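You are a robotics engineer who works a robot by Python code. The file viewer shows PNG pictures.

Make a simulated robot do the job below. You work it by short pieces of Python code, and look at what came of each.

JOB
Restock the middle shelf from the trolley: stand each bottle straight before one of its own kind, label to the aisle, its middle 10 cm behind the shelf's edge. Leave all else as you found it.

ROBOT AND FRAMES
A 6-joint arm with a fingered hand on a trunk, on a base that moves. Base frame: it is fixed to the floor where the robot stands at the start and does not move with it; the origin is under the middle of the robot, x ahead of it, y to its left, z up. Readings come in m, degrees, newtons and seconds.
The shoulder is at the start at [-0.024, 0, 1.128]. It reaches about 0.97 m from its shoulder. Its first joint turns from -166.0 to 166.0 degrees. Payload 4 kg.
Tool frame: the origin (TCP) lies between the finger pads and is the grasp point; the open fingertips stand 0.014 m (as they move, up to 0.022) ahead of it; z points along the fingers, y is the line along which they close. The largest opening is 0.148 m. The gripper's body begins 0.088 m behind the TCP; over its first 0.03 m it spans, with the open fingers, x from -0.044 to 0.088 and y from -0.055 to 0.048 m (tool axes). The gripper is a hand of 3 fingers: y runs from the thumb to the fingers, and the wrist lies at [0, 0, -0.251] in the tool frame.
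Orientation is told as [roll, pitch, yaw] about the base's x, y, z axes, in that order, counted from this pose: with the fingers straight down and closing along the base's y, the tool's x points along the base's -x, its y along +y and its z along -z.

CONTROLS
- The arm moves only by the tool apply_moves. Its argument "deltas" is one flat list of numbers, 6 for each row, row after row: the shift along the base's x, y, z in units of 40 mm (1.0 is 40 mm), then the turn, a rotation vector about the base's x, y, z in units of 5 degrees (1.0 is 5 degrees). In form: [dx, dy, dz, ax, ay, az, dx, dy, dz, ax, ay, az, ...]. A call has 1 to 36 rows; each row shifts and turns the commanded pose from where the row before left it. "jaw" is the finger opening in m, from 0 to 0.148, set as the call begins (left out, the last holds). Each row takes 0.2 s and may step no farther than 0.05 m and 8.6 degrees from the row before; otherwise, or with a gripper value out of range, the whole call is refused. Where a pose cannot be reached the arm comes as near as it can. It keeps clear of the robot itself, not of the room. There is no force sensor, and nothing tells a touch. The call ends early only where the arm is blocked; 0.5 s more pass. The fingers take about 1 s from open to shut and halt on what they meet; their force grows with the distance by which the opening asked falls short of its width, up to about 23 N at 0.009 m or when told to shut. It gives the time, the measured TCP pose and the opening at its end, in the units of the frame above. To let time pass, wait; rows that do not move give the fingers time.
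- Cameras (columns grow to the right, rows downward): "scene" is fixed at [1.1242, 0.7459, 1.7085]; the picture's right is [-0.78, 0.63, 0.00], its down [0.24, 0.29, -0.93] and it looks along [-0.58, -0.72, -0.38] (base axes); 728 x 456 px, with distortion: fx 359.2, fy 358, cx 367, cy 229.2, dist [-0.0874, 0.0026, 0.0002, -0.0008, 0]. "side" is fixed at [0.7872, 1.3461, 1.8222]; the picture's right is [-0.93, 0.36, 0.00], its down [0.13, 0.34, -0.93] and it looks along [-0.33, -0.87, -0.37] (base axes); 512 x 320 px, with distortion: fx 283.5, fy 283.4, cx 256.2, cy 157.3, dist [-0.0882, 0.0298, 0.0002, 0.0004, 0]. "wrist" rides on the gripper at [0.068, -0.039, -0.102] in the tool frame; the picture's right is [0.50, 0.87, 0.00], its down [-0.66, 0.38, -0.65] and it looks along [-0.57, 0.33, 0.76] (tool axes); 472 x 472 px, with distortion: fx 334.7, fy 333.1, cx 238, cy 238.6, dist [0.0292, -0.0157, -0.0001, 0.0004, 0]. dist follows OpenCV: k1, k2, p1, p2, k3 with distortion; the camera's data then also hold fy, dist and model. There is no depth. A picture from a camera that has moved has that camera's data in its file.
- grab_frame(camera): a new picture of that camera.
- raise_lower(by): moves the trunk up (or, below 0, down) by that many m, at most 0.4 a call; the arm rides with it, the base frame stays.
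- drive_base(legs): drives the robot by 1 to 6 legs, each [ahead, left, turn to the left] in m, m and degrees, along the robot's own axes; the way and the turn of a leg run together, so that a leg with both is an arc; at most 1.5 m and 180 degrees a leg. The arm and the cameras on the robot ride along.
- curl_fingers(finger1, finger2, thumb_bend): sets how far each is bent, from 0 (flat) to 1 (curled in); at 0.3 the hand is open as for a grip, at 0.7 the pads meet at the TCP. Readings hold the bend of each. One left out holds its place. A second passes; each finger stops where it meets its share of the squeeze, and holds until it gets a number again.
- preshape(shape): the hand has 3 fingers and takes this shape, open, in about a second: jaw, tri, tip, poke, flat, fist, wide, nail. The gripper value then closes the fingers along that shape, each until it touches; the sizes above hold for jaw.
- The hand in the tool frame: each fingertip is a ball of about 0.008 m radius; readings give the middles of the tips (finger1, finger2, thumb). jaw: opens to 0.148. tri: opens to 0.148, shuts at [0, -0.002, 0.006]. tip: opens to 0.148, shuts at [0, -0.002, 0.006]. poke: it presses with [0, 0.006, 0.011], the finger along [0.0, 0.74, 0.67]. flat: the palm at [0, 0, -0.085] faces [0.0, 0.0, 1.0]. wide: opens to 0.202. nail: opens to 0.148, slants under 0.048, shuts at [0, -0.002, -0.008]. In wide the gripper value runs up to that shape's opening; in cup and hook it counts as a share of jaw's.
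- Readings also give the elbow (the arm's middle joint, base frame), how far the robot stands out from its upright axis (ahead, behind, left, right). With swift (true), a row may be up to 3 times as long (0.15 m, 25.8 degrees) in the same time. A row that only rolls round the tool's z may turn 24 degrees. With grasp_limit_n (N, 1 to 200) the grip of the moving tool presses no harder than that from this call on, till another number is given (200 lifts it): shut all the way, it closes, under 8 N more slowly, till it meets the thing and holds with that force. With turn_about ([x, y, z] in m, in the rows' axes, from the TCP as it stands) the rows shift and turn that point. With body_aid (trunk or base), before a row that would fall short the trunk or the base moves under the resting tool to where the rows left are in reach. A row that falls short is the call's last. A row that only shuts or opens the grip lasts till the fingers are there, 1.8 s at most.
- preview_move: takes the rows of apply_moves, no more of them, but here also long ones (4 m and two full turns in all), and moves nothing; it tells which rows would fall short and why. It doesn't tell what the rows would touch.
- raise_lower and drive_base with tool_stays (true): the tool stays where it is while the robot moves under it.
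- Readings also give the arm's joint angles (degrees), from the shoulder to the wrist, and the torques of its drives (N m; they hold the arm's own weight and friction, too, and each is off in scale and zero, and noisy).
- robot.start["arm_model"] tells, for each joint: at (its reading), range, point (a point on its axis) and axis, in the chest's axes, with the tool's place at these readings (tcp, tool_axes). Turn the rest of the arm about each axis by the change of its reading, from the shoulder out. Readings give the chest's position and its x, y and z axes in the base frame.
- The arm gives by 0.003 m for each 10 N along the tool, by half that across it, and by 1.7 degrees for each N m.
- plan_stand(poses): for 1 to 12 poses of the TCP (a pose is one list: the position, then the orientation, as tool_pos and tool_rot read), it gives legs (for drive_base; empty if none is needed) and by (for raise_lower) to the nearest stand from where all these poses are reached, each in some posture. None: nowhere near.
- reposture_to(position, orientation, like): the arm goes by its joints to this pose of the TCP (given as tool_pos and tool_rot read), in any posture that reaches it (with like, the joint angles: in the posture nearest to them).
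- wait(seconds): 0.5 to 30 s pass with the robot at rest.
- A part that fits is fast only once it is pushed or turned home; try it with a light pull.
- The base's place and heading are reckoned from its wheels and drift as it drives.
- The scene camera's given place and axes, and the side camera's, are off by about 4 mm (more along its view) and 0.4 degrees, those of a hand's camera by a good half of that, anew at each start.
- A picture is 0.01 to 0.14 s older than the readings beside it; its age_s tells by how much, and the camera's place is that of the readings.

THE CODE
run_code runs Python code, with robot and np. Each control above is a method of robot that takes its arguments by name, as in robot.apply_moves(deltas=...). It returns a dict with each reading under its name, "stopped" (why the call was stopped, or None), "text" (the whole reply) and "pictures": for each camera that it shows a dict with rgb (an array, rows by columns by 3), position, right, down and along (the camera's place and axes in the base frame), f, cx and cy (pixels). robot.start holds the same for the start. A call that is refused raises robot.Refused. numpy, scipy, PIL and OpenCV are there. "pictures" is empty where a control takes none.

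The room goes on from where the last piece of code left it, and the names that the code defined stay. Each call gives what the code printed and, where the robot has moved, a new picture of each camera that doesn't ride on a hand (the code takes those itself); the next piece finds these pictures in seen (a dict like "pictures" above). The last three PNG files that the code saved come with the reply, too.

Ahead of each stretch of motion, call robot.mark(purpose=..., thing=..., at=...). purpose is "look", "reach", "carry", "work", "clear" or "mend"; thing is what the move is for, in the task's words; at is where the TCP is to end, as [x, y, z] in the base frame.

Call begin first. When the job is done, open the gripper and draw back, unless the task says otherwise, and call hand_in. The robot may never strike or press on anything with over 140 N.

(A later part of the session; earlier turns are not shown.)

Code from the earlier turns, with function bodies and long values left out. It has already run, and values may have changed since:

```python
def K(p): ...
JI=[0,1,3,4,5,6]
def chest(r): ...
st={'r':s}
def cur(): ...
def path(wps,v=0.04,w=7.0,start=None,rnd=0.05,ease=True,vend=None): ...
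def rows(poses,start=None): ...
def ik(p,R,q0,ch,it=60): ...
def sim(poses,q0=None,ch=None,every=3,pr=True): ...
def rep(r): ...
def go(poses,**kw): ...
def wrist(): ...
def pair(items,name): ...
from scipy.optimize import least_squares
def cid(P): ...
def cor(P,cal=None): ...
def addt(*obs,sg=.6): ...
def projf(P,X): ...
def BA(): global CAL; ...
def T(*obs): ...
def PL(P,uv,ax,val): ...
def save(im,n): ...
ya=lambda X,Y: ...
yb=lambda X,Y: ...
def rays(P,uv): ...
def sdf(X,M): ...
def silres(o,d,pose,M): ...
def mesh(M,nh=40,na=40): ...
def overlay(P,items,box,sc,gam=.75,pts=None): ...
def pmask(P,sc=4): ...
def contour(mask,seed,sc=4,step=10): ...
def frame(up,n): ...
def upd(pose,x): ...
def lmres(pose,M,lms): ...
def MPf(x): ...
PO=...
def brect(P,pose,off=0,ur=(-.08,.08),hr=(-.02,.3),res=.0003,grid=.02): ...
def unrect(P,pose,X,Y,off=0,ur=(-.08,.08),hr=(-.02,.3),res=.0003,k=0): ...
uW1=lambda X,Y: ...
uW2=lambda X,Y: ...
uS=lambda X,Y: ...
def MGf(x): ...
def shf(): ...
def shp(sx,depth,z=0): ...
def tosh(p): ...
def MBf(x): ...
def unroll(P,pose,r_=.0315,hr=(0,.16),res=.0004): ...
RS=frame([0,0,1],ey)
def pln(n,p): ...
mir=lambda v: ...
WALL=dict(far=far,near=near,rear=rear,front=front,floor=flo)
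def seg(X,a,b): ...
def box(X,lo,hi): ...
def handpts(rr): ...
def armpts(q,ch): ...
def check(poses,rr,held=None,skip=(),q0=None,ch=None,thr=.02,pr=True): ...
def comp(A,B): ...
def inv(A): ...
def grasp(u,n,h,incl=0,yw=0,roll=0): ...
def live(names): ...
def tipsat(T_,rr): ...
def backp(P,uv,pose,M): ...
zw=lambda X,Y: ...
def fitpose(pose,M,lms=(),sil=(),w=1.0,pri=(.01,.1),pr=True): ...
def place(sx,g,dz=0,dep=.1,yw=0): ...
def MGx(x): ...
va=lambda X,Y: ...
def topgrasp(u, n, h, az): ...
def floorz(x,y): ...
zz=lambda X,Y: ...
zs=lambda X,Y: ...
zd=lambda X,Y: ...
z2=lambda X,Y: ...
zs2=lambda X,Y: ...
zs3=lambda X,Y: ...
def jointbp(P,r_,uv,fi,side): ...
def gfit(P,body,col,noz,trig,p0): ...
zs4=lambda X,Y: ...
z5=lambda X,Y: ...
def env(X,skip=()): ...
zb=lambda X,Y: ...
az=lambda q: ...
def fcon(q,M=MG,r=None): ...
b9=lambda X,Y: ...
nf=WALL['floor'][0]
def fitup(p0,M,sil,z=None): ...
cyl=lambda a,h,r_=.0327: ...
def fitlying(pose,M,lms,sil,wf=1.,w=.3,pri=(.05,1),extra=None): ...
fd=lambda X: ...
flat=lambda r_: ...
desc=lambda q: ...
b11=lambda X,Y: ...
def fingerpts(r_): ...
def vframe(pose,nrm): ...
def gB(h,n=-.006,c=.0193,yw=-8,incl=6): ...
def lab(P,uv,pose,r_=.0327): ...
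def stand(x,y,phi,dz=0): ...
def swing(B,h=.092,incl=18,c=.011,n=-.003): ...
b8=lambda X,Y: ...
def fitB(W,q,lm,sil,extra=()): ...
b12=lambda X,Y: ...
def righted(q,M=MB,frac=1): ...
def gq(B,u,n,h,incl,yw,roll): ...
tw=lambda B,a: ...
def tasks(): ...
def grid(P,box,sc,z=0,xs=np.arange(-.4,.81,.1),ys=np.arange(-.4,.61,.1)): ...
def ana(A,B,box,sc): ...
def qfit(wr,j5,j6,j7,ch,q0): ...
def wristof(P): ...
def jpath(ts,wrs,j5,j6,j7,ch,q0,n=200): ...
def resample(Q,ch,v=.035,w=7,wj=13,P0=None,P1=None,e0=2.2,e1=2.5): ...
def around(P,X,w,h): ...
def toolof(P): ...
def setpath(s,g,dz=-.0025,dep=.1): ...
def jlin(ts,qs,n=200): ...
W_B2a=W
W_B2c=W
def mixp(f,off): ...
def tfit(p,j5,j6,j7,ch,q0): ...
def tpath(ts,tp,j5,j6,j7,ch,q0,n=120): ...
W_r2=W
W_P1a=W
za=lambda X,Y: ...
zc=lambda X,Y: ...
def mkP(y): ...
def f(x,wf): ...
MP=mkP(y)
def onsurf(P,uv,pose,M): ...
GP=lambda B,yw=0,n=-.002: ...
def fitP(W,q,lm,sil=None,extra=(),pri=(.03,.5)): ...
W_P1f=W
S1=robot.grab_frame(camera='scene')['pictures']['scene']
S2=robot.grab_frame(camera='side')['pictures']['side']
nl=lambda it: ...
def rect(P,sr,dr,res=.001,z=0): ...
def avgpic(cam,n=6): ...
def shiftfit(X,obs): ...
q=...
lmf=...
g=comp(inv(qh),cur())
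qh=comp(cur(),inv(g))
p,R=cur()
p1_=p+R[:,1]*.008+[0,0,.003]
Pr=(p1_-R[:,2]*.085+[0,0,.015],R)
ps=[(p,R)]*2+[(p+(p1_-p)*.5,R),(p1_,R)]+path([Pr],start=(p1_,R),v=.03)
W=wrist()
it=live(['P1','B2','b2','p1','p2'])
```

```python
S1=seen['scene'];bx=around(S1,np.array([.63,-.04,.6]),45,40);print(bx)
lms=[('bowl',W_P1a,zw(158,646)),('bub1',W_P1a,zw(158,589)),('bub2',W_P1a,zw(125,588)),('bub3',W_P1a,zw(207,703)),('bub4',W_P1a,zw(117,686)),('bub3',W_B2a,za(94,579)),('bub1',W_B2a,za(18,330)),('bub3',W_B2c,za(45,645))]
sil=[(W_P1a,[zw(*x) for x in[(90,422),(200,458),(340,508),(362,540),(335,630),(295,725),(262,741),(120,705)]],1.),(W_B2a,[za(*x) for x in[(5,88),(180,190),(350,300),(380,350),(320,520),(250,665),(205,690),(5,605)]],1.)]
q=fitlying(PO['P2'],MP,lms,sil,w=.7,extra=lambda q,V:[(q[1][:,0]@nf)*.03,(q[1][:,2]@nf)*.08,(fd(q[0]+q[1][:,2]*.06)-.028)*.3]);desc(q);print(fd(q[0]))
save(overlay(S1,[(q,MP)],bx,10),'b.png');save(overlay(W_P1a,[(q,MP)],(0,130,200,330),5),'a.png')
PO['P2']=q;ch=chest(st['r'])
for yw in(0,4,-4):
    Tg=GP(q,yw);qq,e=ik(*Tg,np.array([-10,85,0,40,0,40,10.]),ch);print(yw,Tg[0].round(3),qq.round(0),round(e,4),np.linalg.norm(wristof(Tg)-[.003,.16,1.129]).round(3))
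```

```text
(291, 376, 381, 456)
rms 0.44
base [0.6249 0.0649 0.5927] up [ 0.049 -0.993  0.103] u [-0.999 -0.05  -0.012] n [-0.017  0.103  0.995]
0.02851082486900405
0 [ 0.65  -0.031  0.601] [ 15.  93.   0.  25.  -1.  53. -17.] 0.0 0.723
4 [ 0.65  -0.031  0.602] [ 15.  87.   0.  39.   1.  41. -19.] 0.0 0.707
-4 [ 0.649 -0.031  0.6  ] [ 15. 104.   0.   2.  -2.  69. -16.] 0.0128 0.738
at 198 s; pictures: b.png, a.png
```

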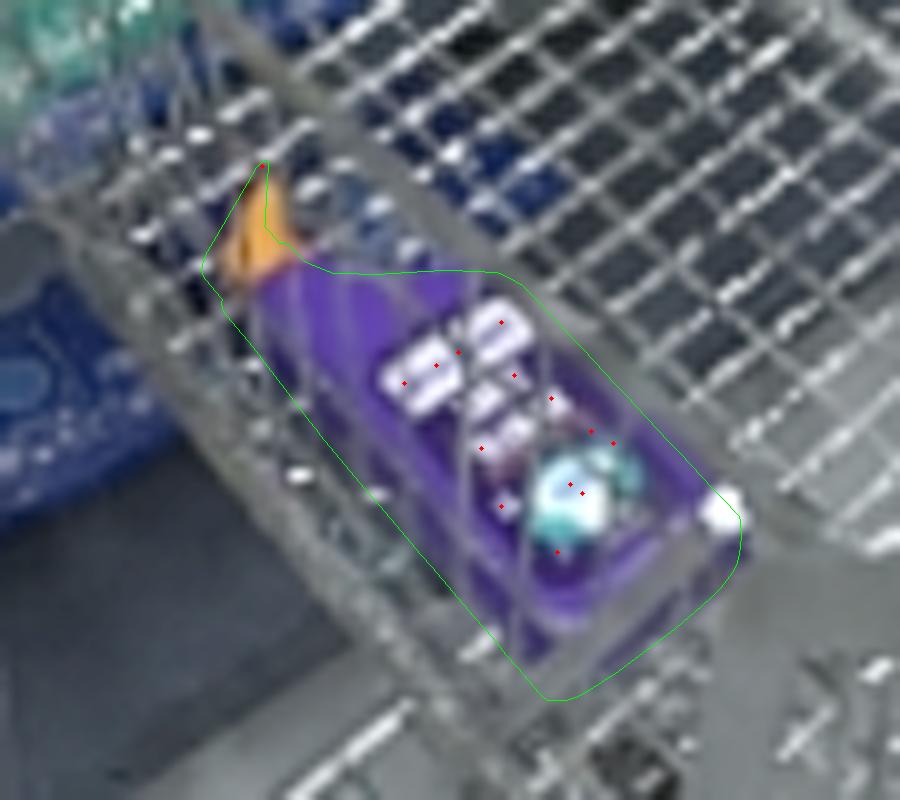

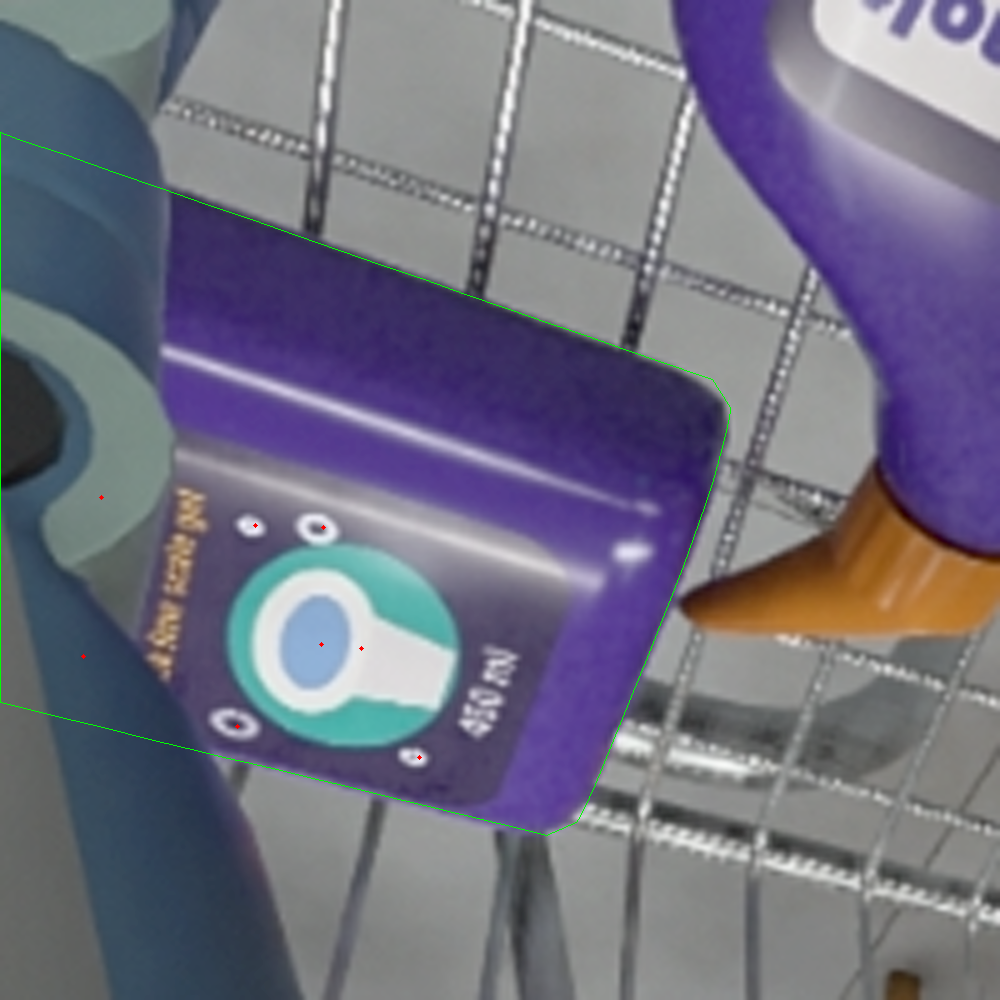

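```python
q0=np.array(st['r']['joint angles'],float);p,R=cur()
Tg=GP(PO['P2'],3);qg,e=ik(*Tg,np.array([15,87,0,39,1,41,-19.]),ch);pre=(Tg[0]-Tg[1][:,2]*.115,Tg[1]);qp,e=ik(*pre,qg,ch);print(qg.round(0),qp.round(0))
_=check(path([Tg],start=pre),.082,q0=qp,thr=.03)
tp=[p,[-.10,-.388,1.135],[.02,-.378,1.13],[.19,-.33,1.11],[.40,-.22,1.03],[.57,-.10,.88],pre[0]]
ts=np.r_[0,np.cumsum(np.linalg.norm(np.diff(np.array(tp,float),axis=0),axis=1))];ts/=ts[-1];print(ts.round(2))
Q=tpath(ts,tp,[q0[4],-18,-3,0,0,0,qp[4]],[q0[5],-67,-62,-49,-18,17,qp[5]],[q0[6],-76,-80,-74,-56,-34,qp[6]],ch,q0,n=200)
ps,qo=resample(Q,ch,v=.044,w=7.5,wj=12,P0=(p,R),P1=pre)
qs,b=check(ps,.082,thr=.05);_=sim(ps,every=2)
print(robot.preview_move(deltas=rows(ps[:36]))['text'])
```

```text
[ 15.  88.   0.  36.   0.  44. -18.] [ 15.  68.   0.  59.   0.  41. -18.]
5 rows; ik err 0.0001 max dq [0. 5. 6. 0. 1. 0.] end q [ 15.  88.  36.   0.  44. -18.] min [ 15.  70.  36.   0.  40. -18.] max [ 15.  88.  57.   0.  44. -18.]
  f1-far -0mm@4; f2-floor 4mm@4; f0-P2 7mm@4; f1-floor 7mm@4; f1-P2 7mm@4; f2-P2 8mm@4; f0-far 9mm@4; f0-floor 16mm@4; palm-far 21mm@4
[0.   0.11 0.21 0.37 0.6  0.83 1.  ]
27 rows; ik err 0.0001 max dq [7. 7. 9. 8. 6. 7.] end q [ 15.  68.  59.   0.  41. -18.] min [ 15.   8.  59. -36. -71. -80.] max [124.  68. 146.   3.  41. -18.]
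  f1-far 18mm@26; f0-far 26mm@26; f0-shelf 38mm@0; palm-far 38mm@26; f0-tag 46mm@0
0 [-0.198 -0.402  1.127] [124.  31. 130. -36. -71. -70.] dq 4 err 0.0000 elb [-0.08 -0.03  1.44] wr [-0.2  -0.15  1.14]
2 [-0.116 -0.39   1.135] [111.  22. 140. -21. -68. -75.] dq 8 err 0.0000 elb [-0.01 -0.01  1.46] wr [-0.11 -0.14  1.16]
4 [-0.028 -0.382  1.133] [ 97.  17. 144.  -7. -64. -79.] dq 7 err 0.0000 elb [0.03 0.01 1.47] wr [-0.02 -0.13  1.16]
6 [ 0.059 -0.371  1.127] [ 85.  14. 145.  -2. -60. -79.] dq 5 err 0.0000 elb [0.06 0.03 1.48] wr [ 0.04 -0.13  1.17]
8 [ 0.142 -0.347  1.118] [ 75.  10. 146.  -0. -53. -76.] dq 5 err 0.0000 elb [0.08 0.06 1.48] wr [ 0.09 -0.11  1.18]
10 [ 0.223 -0.317  1.103] [ 65.   8. 144.  -0. -45. -72.] dq 5 err 0.0000 elb [0.09 0.08 1.48] wr [ 0.13 -0.1   1.19]
12 [ 0.299 -0.279  1.078] [ 56.   8. 141.  -0. -35. -66.] dq 5 err 0.0000 elb [0.1  0.09 1.48] wr [ 0.18 -0.09  1.19]
14 [ 0.37  -0.238  1.046] [ 47.  10. 135.  -0. -23. -59.] dq 6 err 0.0000 elb [0.12 0.08 1.48] wr [ 0.24 -0.08  1.2 ]
16 [ 0.437 -0.197  1.008] [ 39.  15. 127.  -0. -11. -52.] dq 6 err 0.0000 elb [0.16 0.07 1.46] wr [ 0.31 -0.08  1.19]
18 [ 0.498 -0.156  0.96 ] [ 32.  24. 116.   3.   0. -48.] dq 6 err 0.0000 elb [0.2  0.06 1.43] wr [ 0.39 -0.07  1.17]
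20 [ 0.552 -0.115  0.904] [ 26.  34. 103.   0.  12. -37.] dq 7 err 0.0000 elb [0.26 0.06 1.39] wr [ 0.46 -0.06  1.13]
22 [ 0.595 -0.077  0.838] [ 21.  46.  88.   0.  24. -29.] dq 8 err 0.0000 elb [0.31 0.05 1.32] wr [ 0.54 -0.04  1.08]
24 [ 0.628 -0.043  0.764] [ 17.  59.  71.   0.  35. -22.] dq 9 err 0.0000 elb [0.35 0.06 1.24] wr [ 0.6  -0.02  1.01]
26 [ 0.642 -0.025  0.717] [ 15.  68.  59.   0.  41. -18.] dq 4 err 0.0000 elb [0.36 0.06 1.18] wr [ 0.63 -0.01  0.97]
every row is in reach
fingertips at the last pose, as now bent (base frame): [[0.681, 0.047, 0.712], [0.688, -0.094, 0.719], [0.562, -0.03, 0.707]]
at 198 s; pictures: scene, side
```

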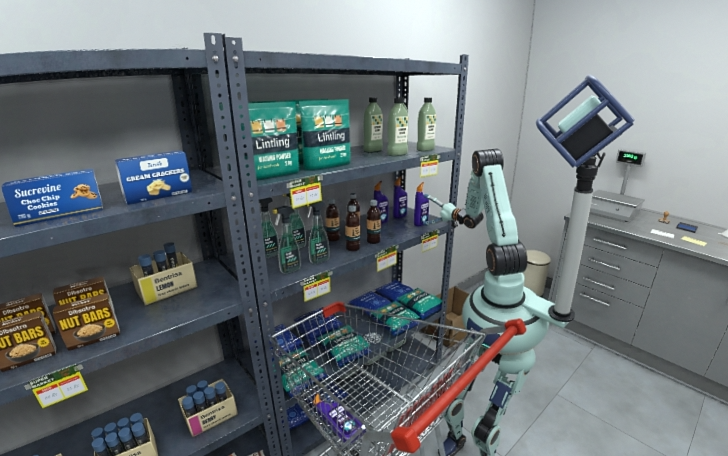

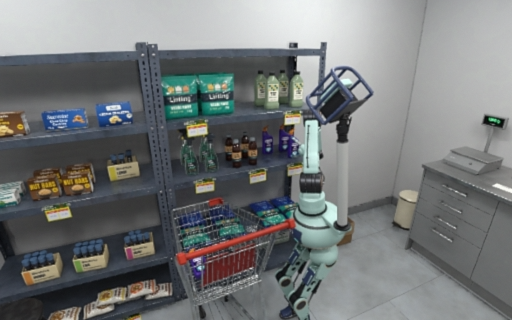

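```python
pre=(Tg[0]-Tg[1][:,2]*.115+[-.004,0,0],Tg[1]);qp,e=ik(*pre,qg,ch)
tp=[p,[-.10,-.394,1.135],[.02,-.39,1.13],[.19,-.345,1.11],[.40,-.225,1.03],[.57,-.10,.88],pre[0]]
Q=tpath(ts,tp,[q0[4],-18,-3,0,0,0,qp[4]],[q0[5],-67,-62,-49,-18,17,qp[5]],[q0[6],-76,-80,-74,-56,-34,qp[6]],ch,q0,n=200)
ps,qo=resample(Q,ch,v=.044,w=7.5,wj=12,P0=(p,R),P1=pre)
qs,b=check(ps,.082,thr=.05);assert min(v[0] for v in b.values())>.015
robot.mark(purpose='reach',thing='purple toilet cleaner bottle',at=Tg[0].round(3).tolist())
go(ps)
W=wrist();W_P2a=W
n_,p_=WALL['far'];wp=[np.array([p_[0]-(n_[1]*(y_-p_[1])+n_[2]*(z_-p_[2]))/n_[0],y_,z_]) for y_ in np.arange(-.25,.1,.01) for z_ in(.585,.62,.66)]
save(overlay(W,live(['P2']),(0,0,472,472),2.5,pts=wp),'a.png')
```

```text
28 rows; ik err 0.0001 max dq [7. 7. 8. 8. 6. 4.] end q [ 15.  68.  61.   1.  40. -19.] min [ 15.   9.  61. -37. -71. -80.] max [124.  68. 143.   1.  40. -19.]
  f1-far 22mm@27; f0-far 30mm@27; f0-shelf 38mm@0; palm-far 42mm@27; f0-tag 44mm@7
{'stopped': None, 'clock': 204.6, 'tool_pos': [0.6382, -0.0259, 0.7184], 'tool_rot': [3.5, -2.9, -87.2], 'finger_gap': 0.1478, 'bend': [0.3, 0.3, 0.3], 'joint angles': [15.4, 67.8, 0.0, 60.5, 0.5, 40.3, -18.3]}
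err [ 0.0002 -0.0008  0.0018] [ 0.04  0.18 -0.21]
at 205 s; pictures: scene, side, a.png
```

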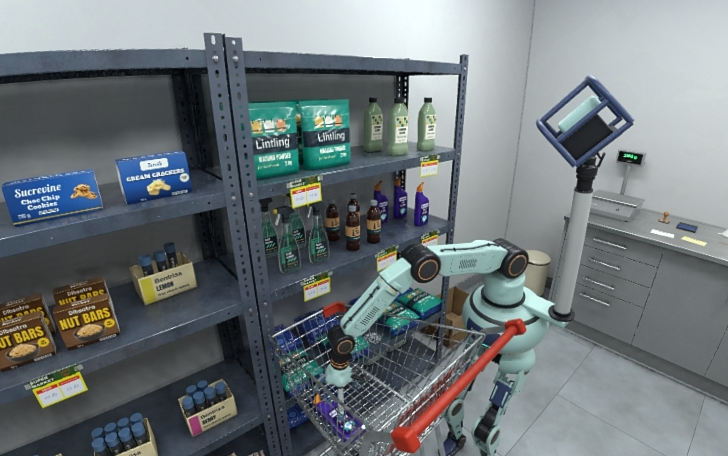

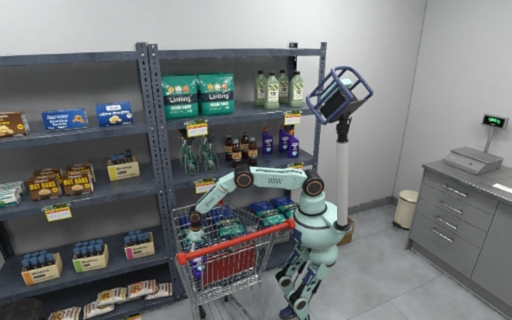

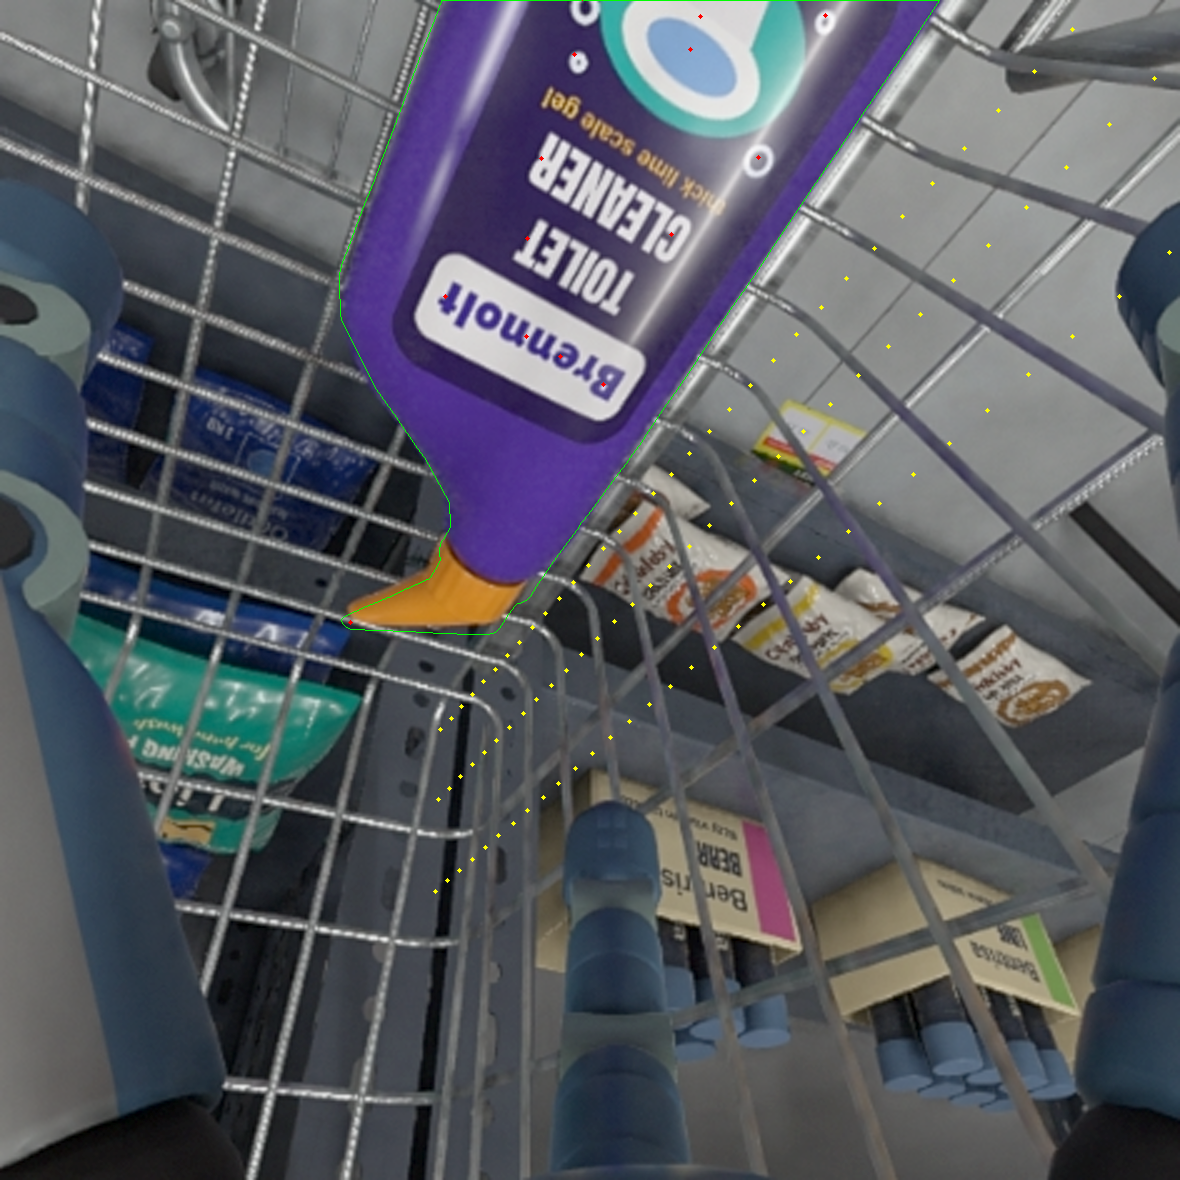

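```python
lms=[(k_,W,zw(*v)) for k_,v in dict(B=(607,381),t=(450,297),e=(563,356),R=(545,164),C=(674,240),bub2=(578,62),bub3=(825,21),bub4=(758,160),bowl=(692,57),tip=(351,609)).items()]+lms[:5]
q=fitlying(PO['P2'],MP,lms,sil[:1],w=.7,extra=lambda q,V:[(q[1][:,0]@nf)*.03,(q[1][:,2]@nf)*.08,(fd(q[0]+q[1][:,2]*.06)-.028)*.2]);desc(q);print(fd(q[0]));PO['P2']=q
Tg=gq(q,-.018,-.002,.097,3,3,0);ec=np.array([.0002,-.0008,.0018])
ps=path([(Tg[0]-Tg[1][:,2]*.05+[-.001,0,0],Tg[1]),Tg],v=.026,vend=5,rnd=.02)
qs,b=check(ps,.082,thr=.03);assert min(v[0] for v in b.values())>.001
go(ps);print(st['r']['fingertips'],st['r']['joint torques'])
W=wrist();W_P2b=W;save(overlay(W,live(['P2']),(0,0,472,472),2.5),'a.png')
```

```text
rms 0.45
base [0.6259 0.0648 0.5924] up [ 0.045 -0.995  0.086] u [-0.999 -0.046 -0.005] n [-0.009  0.085  0.996]
0.028167511747528257
8 rows; ik err 0.0001 max dq [0. 4. 5. 0. 1. 0.] end q [ 16.  89.  34.   2.  46. -19.] min [ 16.  69.  34.   1.  40. -19.] max [ 16.  89.  59.   2.  46. -19.]
  f1-far 1mm@7; f2-floor 3mm@7; f1-floor 3mm@7; f0-P2 5mm@7; f1-P2 5mm@5; f0-far 10mm@7; f2-P2 10mm@7; f0-floor 14mm@7; palm-far 21mm@7
{'stopped': None, 'clock': 206.5, 'tool_pos': [0.648, -0.0307, 0.5984], 'tool_rot': [3.6, -2.3, -87.2], 'finger_gap': 0.1478, 'bend': [0.3, 0.3, 0.3], 'joint angles': [15.5, 89.3, 0.0, 34.5, 1.4, 45.0, -19.0]}
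err [-0.0004  0.0003 -0.0013] [-0.36 -0.36  0.04]
[[0.0711, 0.0408, 0.0061], [-0.0713, 0.0405, 0.0055], [0.0, -0.0825, 0.006]] [1.05, -25.93, -0.46, -6.07, 0.01, -0.06, 0.04]
at 207 s; pictures: scene, side, a.png
```

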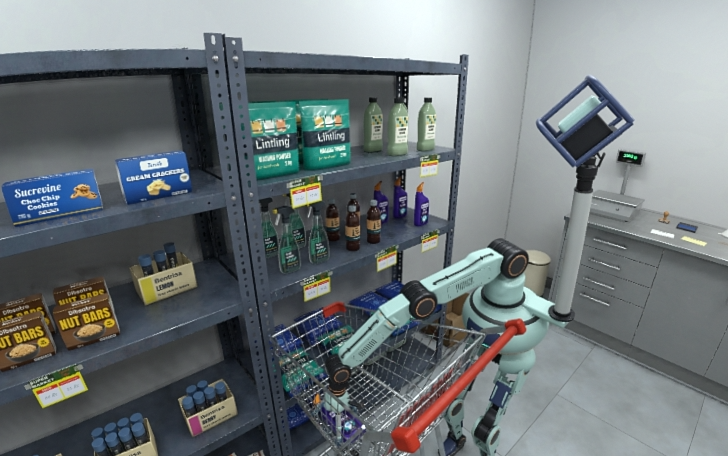

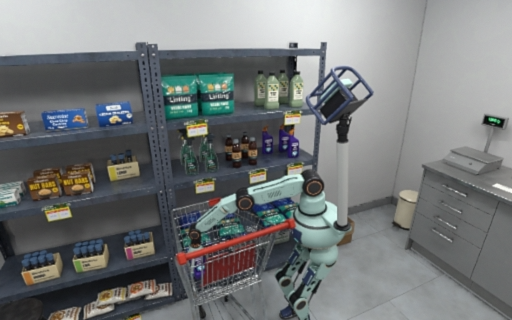

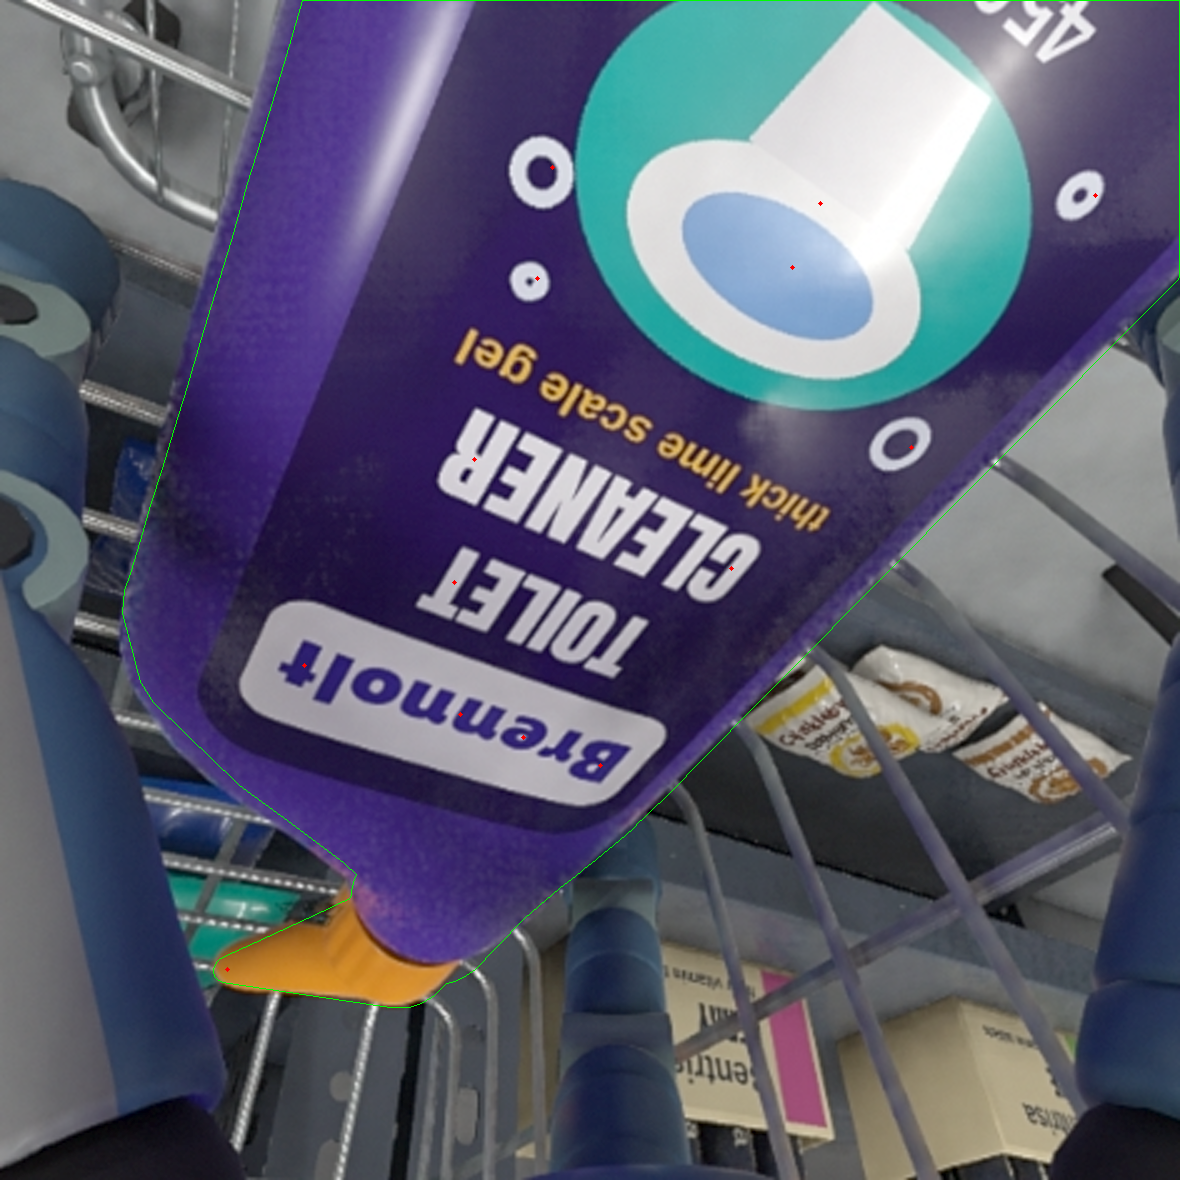

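```python
lmb=dict(B=(598,760),t=(299,664),e=(518,733),R=(466,458),C=(726,565),bub1=(541,172),bub2=(529,281),bub3=(1080,194),bub4=(900,443),bowl=(778,265),tip=(222,968))
q=fitP(W,PO['P2'],lmb);PO['P2']=q
rep(robot.curl_fingers(finger1=.8,finger2=.8,thumb_bend=.8));ft=np.array(st['r']['fingertips']);print(ft.tolist(),st['r']['joint torques'])
W=wrist();W_P2c=W;save(overlay(W,live(['P2']),(0,0,472,472),2.5),'b.png')
if abs(ft[:2,1].mean()-ft[2,1]-.0996)<.006 and max(st['r']['bend'])<.5:
    g=comp(inv(q),cur());p,R=cur();robot.mark(purpose='carry',thing='purple toilet cleaner bottle',at=place(-.09,g)[0].round(3).tolist())
    go(path([(p+[-.014,.002,.07],R)],v=.022));print(st['r']['fingertips'],st['r']['joint torques'])
    W=wrist();W_P2d=W;qh=comp(cur(),inv(g));save(overlay(W,[(qh,MP)],(0,0,472,472),2.5),'a.png')
```

```text
shift [-0. -0. -0.] turn [-0.  0.  0.] rms 0.14
base [0.625  0.0641 0.5916] up [ 0.045 -0.995  0.087] u [-0.999 -0.044  0.015] n [0.011 0.088 0.996]
{'stopped': None, 'clock': 207.8, 'tool_pos': [0.6478, -0.0308, 0.6011], 'tool_rot': [3.4, -2.1, -87.1], 'finger_gap': 0.0984, 'bend': [0.4, 0.4, 0.32], 'joint angles': [15.5, 89.0, 0.0, 35.0, 1.3, 44.9, -19.0]}
[[0.0517, 0.0354, 0.0112], [-0.0509, 0.0349, 0.0096], [-0.0009, -0.0664, 0.012]] [0.74, -24.93, -0.29, -6.15, 0.19, -0.77, 0.06]
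{'stopped': None, 'clock': 209.4, 'tool_pos': [0.6359, -0.0281, 0.6708], 'tool_rot': [3.5, -2.1, -87.1], 'finger_gap': 0.0982, 'bend': [0.4, 0.4, 0.33], 'joint angles': [15.9, 74.1, 0.0, 55.7, 1.7, 39.1, -19.7]}
err [ 0.0021  0.0007 -0.0003] [ 0.01 -0.1   0.  ]
[[0.0508, 0.0358, 0.0103], [-0.0509, 0.0349, 0.0096], [-0.0009, -0.0664, 0.012]] [1.27, -28.19, -0.47, -7.59, 0.02, 0.06, 0.06]
at 209 s; pictures: scene, side, b.png, a.png
```

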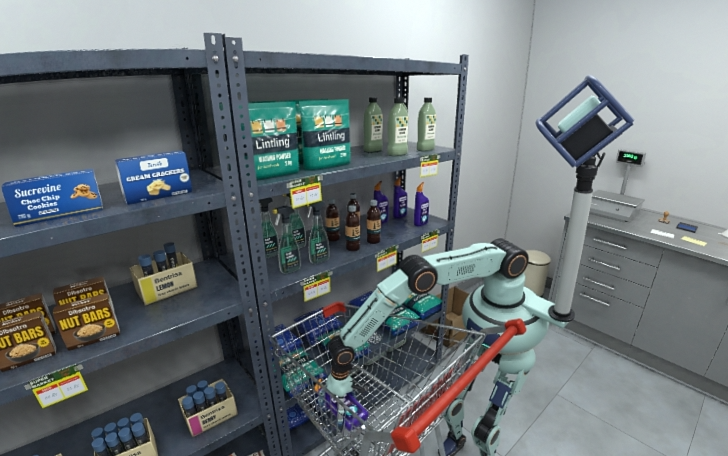

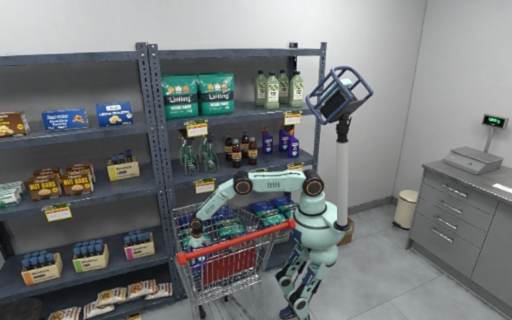

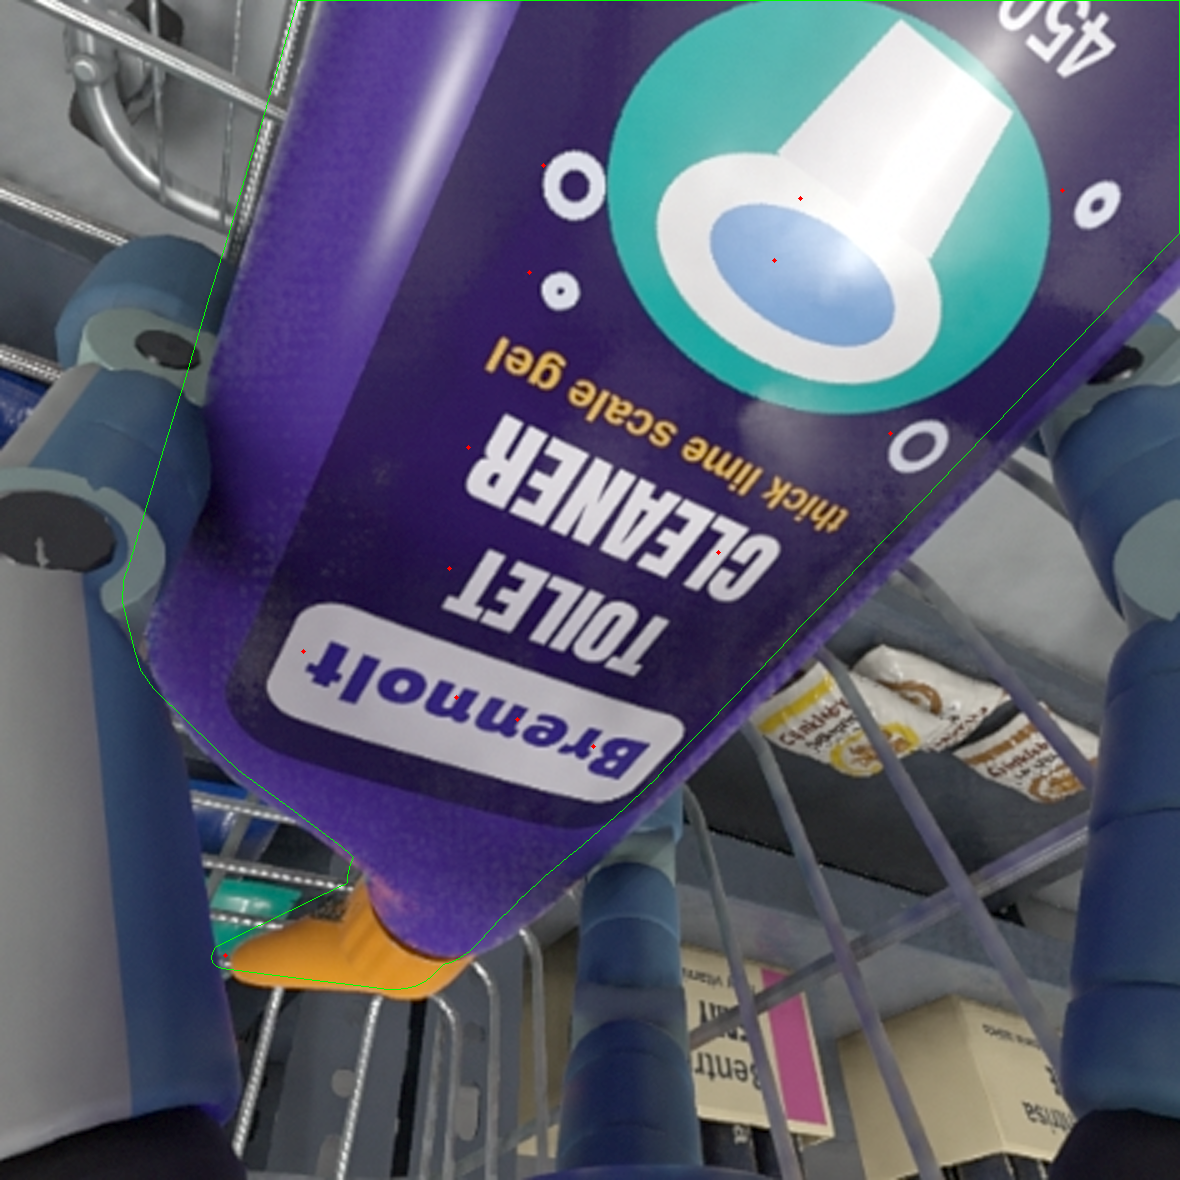

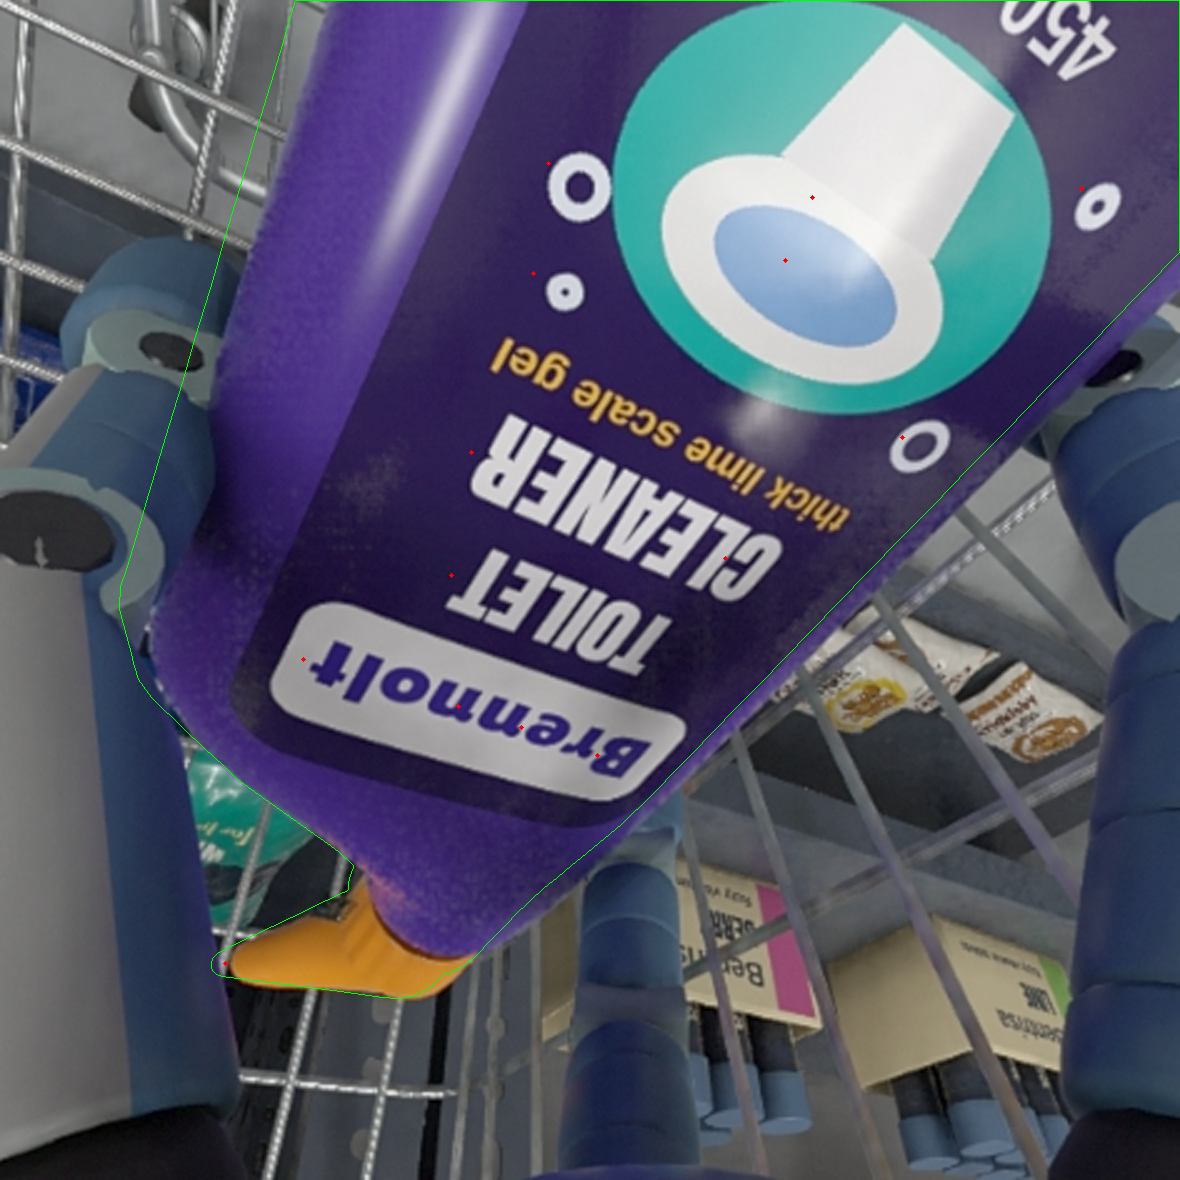

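```python
lmd=dict(B=(620,757),t=(331,664),e=(545,731),R=(499,463),C=(746,566),bub1=(580,187),bub2=(565,292),bub3=(1097,206),bub4=(920,446),bowl=(805,276),tip=(236,964))
qh=fitP(W,qh,lmd);g=comp(inv(qh),cur());print(g[0],g[1].round(3))
ch=chest(st['r']);q0=np.array(st['r']['joint angles'],float);p,R=cur();s=-.0895
Pin=place(s,g,.016,.078);qe,e=ik(*Pin,np.array([102,28,0,128,-16,-63,-75.]),ch);print(qe.round(0),e)
Pm=place(.01,g,.03,.016);qm,e=ik(*Pm,np.array([91,20,0,145,-3,-71,-81.]),ch);print(qm.round(0),Pm[0],e)
tp=[p,[.575,-.06,.85],[.49,-.14,1.01],[.355,-.25,1.11],[.18,-.358,1.14],Pm[0],place(-.065,g,.023,.042)[0],Pin[0]]
ts=np.r_[0,np.cumsum(np.linalg.norm(np.diff(np.array(tp,float),axis=0),axis=1))];ts/=ts[-1];print(ts.round(2))
Q=tpath(ts,tp,[q0[4],0,0,0,0,qm[4],qe[4]*.85,qe[4]],[q0[5],15,-19,-51,-66,qm[5],(qm[5]+qe[5])/2,qe[5]],[q0[6],-38,-60,-77,-82,qm[6],qe[6]-1,qe[6]],ch,q0,n=200)
ps,qo=resample(Q,ch,v=.037,w=6.8,wj=12,P0=(p,R),P1=Pin,e1=4)
qs,b=check(ps,.065,held=('P2',inv(g)),thr=.05)
for i in list(range(0,len(ps),3))+[len(ps)-1]:print(i,ps[i][0].round(3),qs[i][JI].round(0),'up',comp(ps[i],inv(g))[1][:,2].round(2))
print(robot.preview_move(deltas=rows(ps[:36]))['text'])
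```

```text
shift [ 0. -0. -0.] turn [-0. -0. -0.] rms 0.20
base [0.6163 0.0666 0.6602] up [ 0.043 -0.995  0.09 ] u [-0.999 -0.041  0.028] n [0.024 0.091 0.996]
[-0.0155 -0.0024  0.0961] [[ 0.009 -0.996 -0.089]
 [-0.053 -0.089  0.995]
 [-0.999 -0.004 -0.054]]
[107.  31.   0. 129. -26. -69. -74.] 3.974822646041663e-09
[ 93.  20.   0. 143. -11. -71. -80.] [ 0.0259 -0.3902  1.1351] 2.5522590713312153e-06
[0.   0.18 0.36 0.55 0.74 0.89 0.96 1.  ]
32 rows; ik err 0.0000 max dq [5. 6. 8. 6. 6. 5.] end q [107.  31. 129. -26. -69. -74.] min [ 16.   9.  60. -26. -71. -82.] max [107.  71. 144.   2.  38. -21.]
  held-shelf 16mm@31; f1-far 33mm@0; held-tag 36mm@26; cam-shelf 36mm@31; cam-tag 42mm@31; f0-far 43mm@0; held-B2 44mm@24; held-far 44mm@0; f0-shelf 45mm@31; palm-far 47mm@0; f2-B2 48mm@22; f2-P1 49mm@31
0 [ 0.632 -0.029  0.687] [ 16.  71.  60.   2.  38. -21.] up [ 0.07 -0.99  0.1 ]
3 [ 0.6   -0.044  0.786] [ 18.  52.  84.   0.  25. -31.] up [ 0.2  -0.96  0.19]
6 [ 0.56  -0.071  0.884] [ 22.  35. 105.   0.   9. -43.] up [ 0.28 -0.89  0.36]
9 [ 0.516 -0.115  0.973] [ 28.  21. 122.  -0. -10. -54.] up [ 0.26 -0.75  0.6 ]
12 [ 0.456 -0.17   1.046] [ 36.  12. 134.  -0. -29. -66.] up [ 0.16 -0.55  0.82]
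15 [ 0.382 -0.23   1.099] [ 46.   9. 142.  -0. -47. -75.] up [ 0.06 -0.31  0.95]
18 [ 0.297 -0.292  1.125] [ 58.  10. 144.  -0. -58. -80.] up [ 0.01 -0.15  0.99]
21 [ 0.205 -0.348  1.139] [ 69.  14. 144.  -0. -65. -82.] up [-0.01 -0.05  1.  ]
24 [ 0.1   -0.375  1.138] [ 82.  17. 144.  -4. -69. -81.] up [-0.01 -0.01  1.  ]
27 [-0.007 -0.4    1.133] [ 98.  22. 141. -15. -71. -78.] up [-0.01 -0.    1.  ]
30 [-0.068 -0.447  1.123] [106.  29. 130. -25. -69. -74.] up [-0.01 -0.    1.  ]
31 [-0.071 -0.456  1.121] [107.  31. 129. -26. -69. -74.] up [-0. -0.  1.]
every row is in reach
fingertips at the last pose, as now bent (base frame): [[-0.037, -0.46, 1.069], [-0.036, -0.464, 1.171], [-0.137, -0.476, 1.12]]
at 209 s; pictures: scene, side
```

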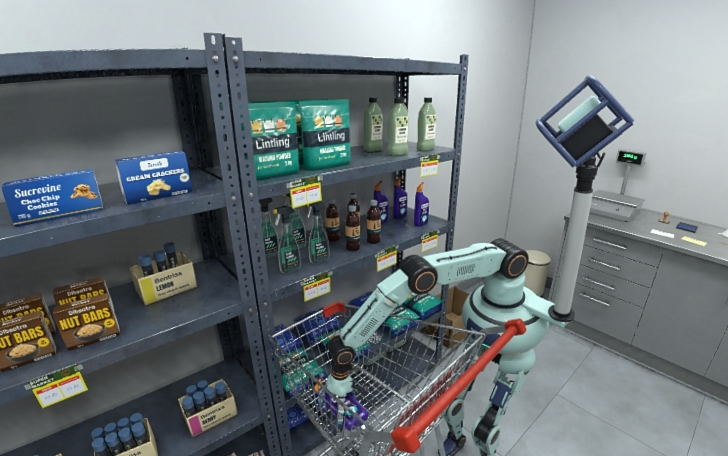

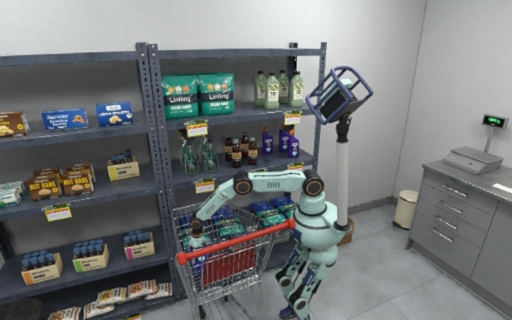

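```python
go(ps);print(st['r']['fingertips'],st['r']['joint torques'])
W=wrist();W_P2e=W;qh=comp(cur(),inv(g));print(tosh(qh[0]));desc(qh)
S1=robot.grab_frame(camera='scene')['pictures']['scene'];S2=robot.grab_frame(camera='side')['pictures']['side']
it=[(qh,MP)]+live(['B2','P1','p1','p2'])
bx=around(S1,qh[0]+[0.0,-.05,.1],45,45);bx2=around(S2,qh[0]+[0.0,-.05,.1],30,30)
save(np.hstack([overlay(S1,nl(it),bx,10),overlay(S2,nl(it),bx2,15)]),'b.png');save(overlay(W,[(qh,MP)],(0,0,472,472),2.5,gam=.6),'a.png')
```

```text
{'stopped': None, 'clock': 216.3, 'tool_pos': [-0.0721, -0.4557, 1.1202], 'tool_rot': [-1.0, -86.6, -81.8], 'finger_gap': 0.0976, 'bend': [0.4, 0.41, 0.33], 'joint angles': [106.7, 30.7, 0.0, 128.4, -25.8, -68.5, -73.7]}
err [-0.0008 -0.     -0.0009] [ 0.34 -0.14  0.08]
[[0.0508, 0.0358, 0.0103], [-0.0492, 0.0348, 0.0102], [0.0, -0.0651, 0.0118]] [2.38, -18.56, -0.4, -7.08, 0.68, -2.38, -0.07]
[-0.09    0.0774  0.0151]
base [-0.0872 -0.4581  1.0241] up [-0.003 -0.006  1.   ] u [-0.999 -0.036 -0.003] n [-0.036  0.999  0.006]
at 216 s; pictures: scene, side, b.png, a.png
```

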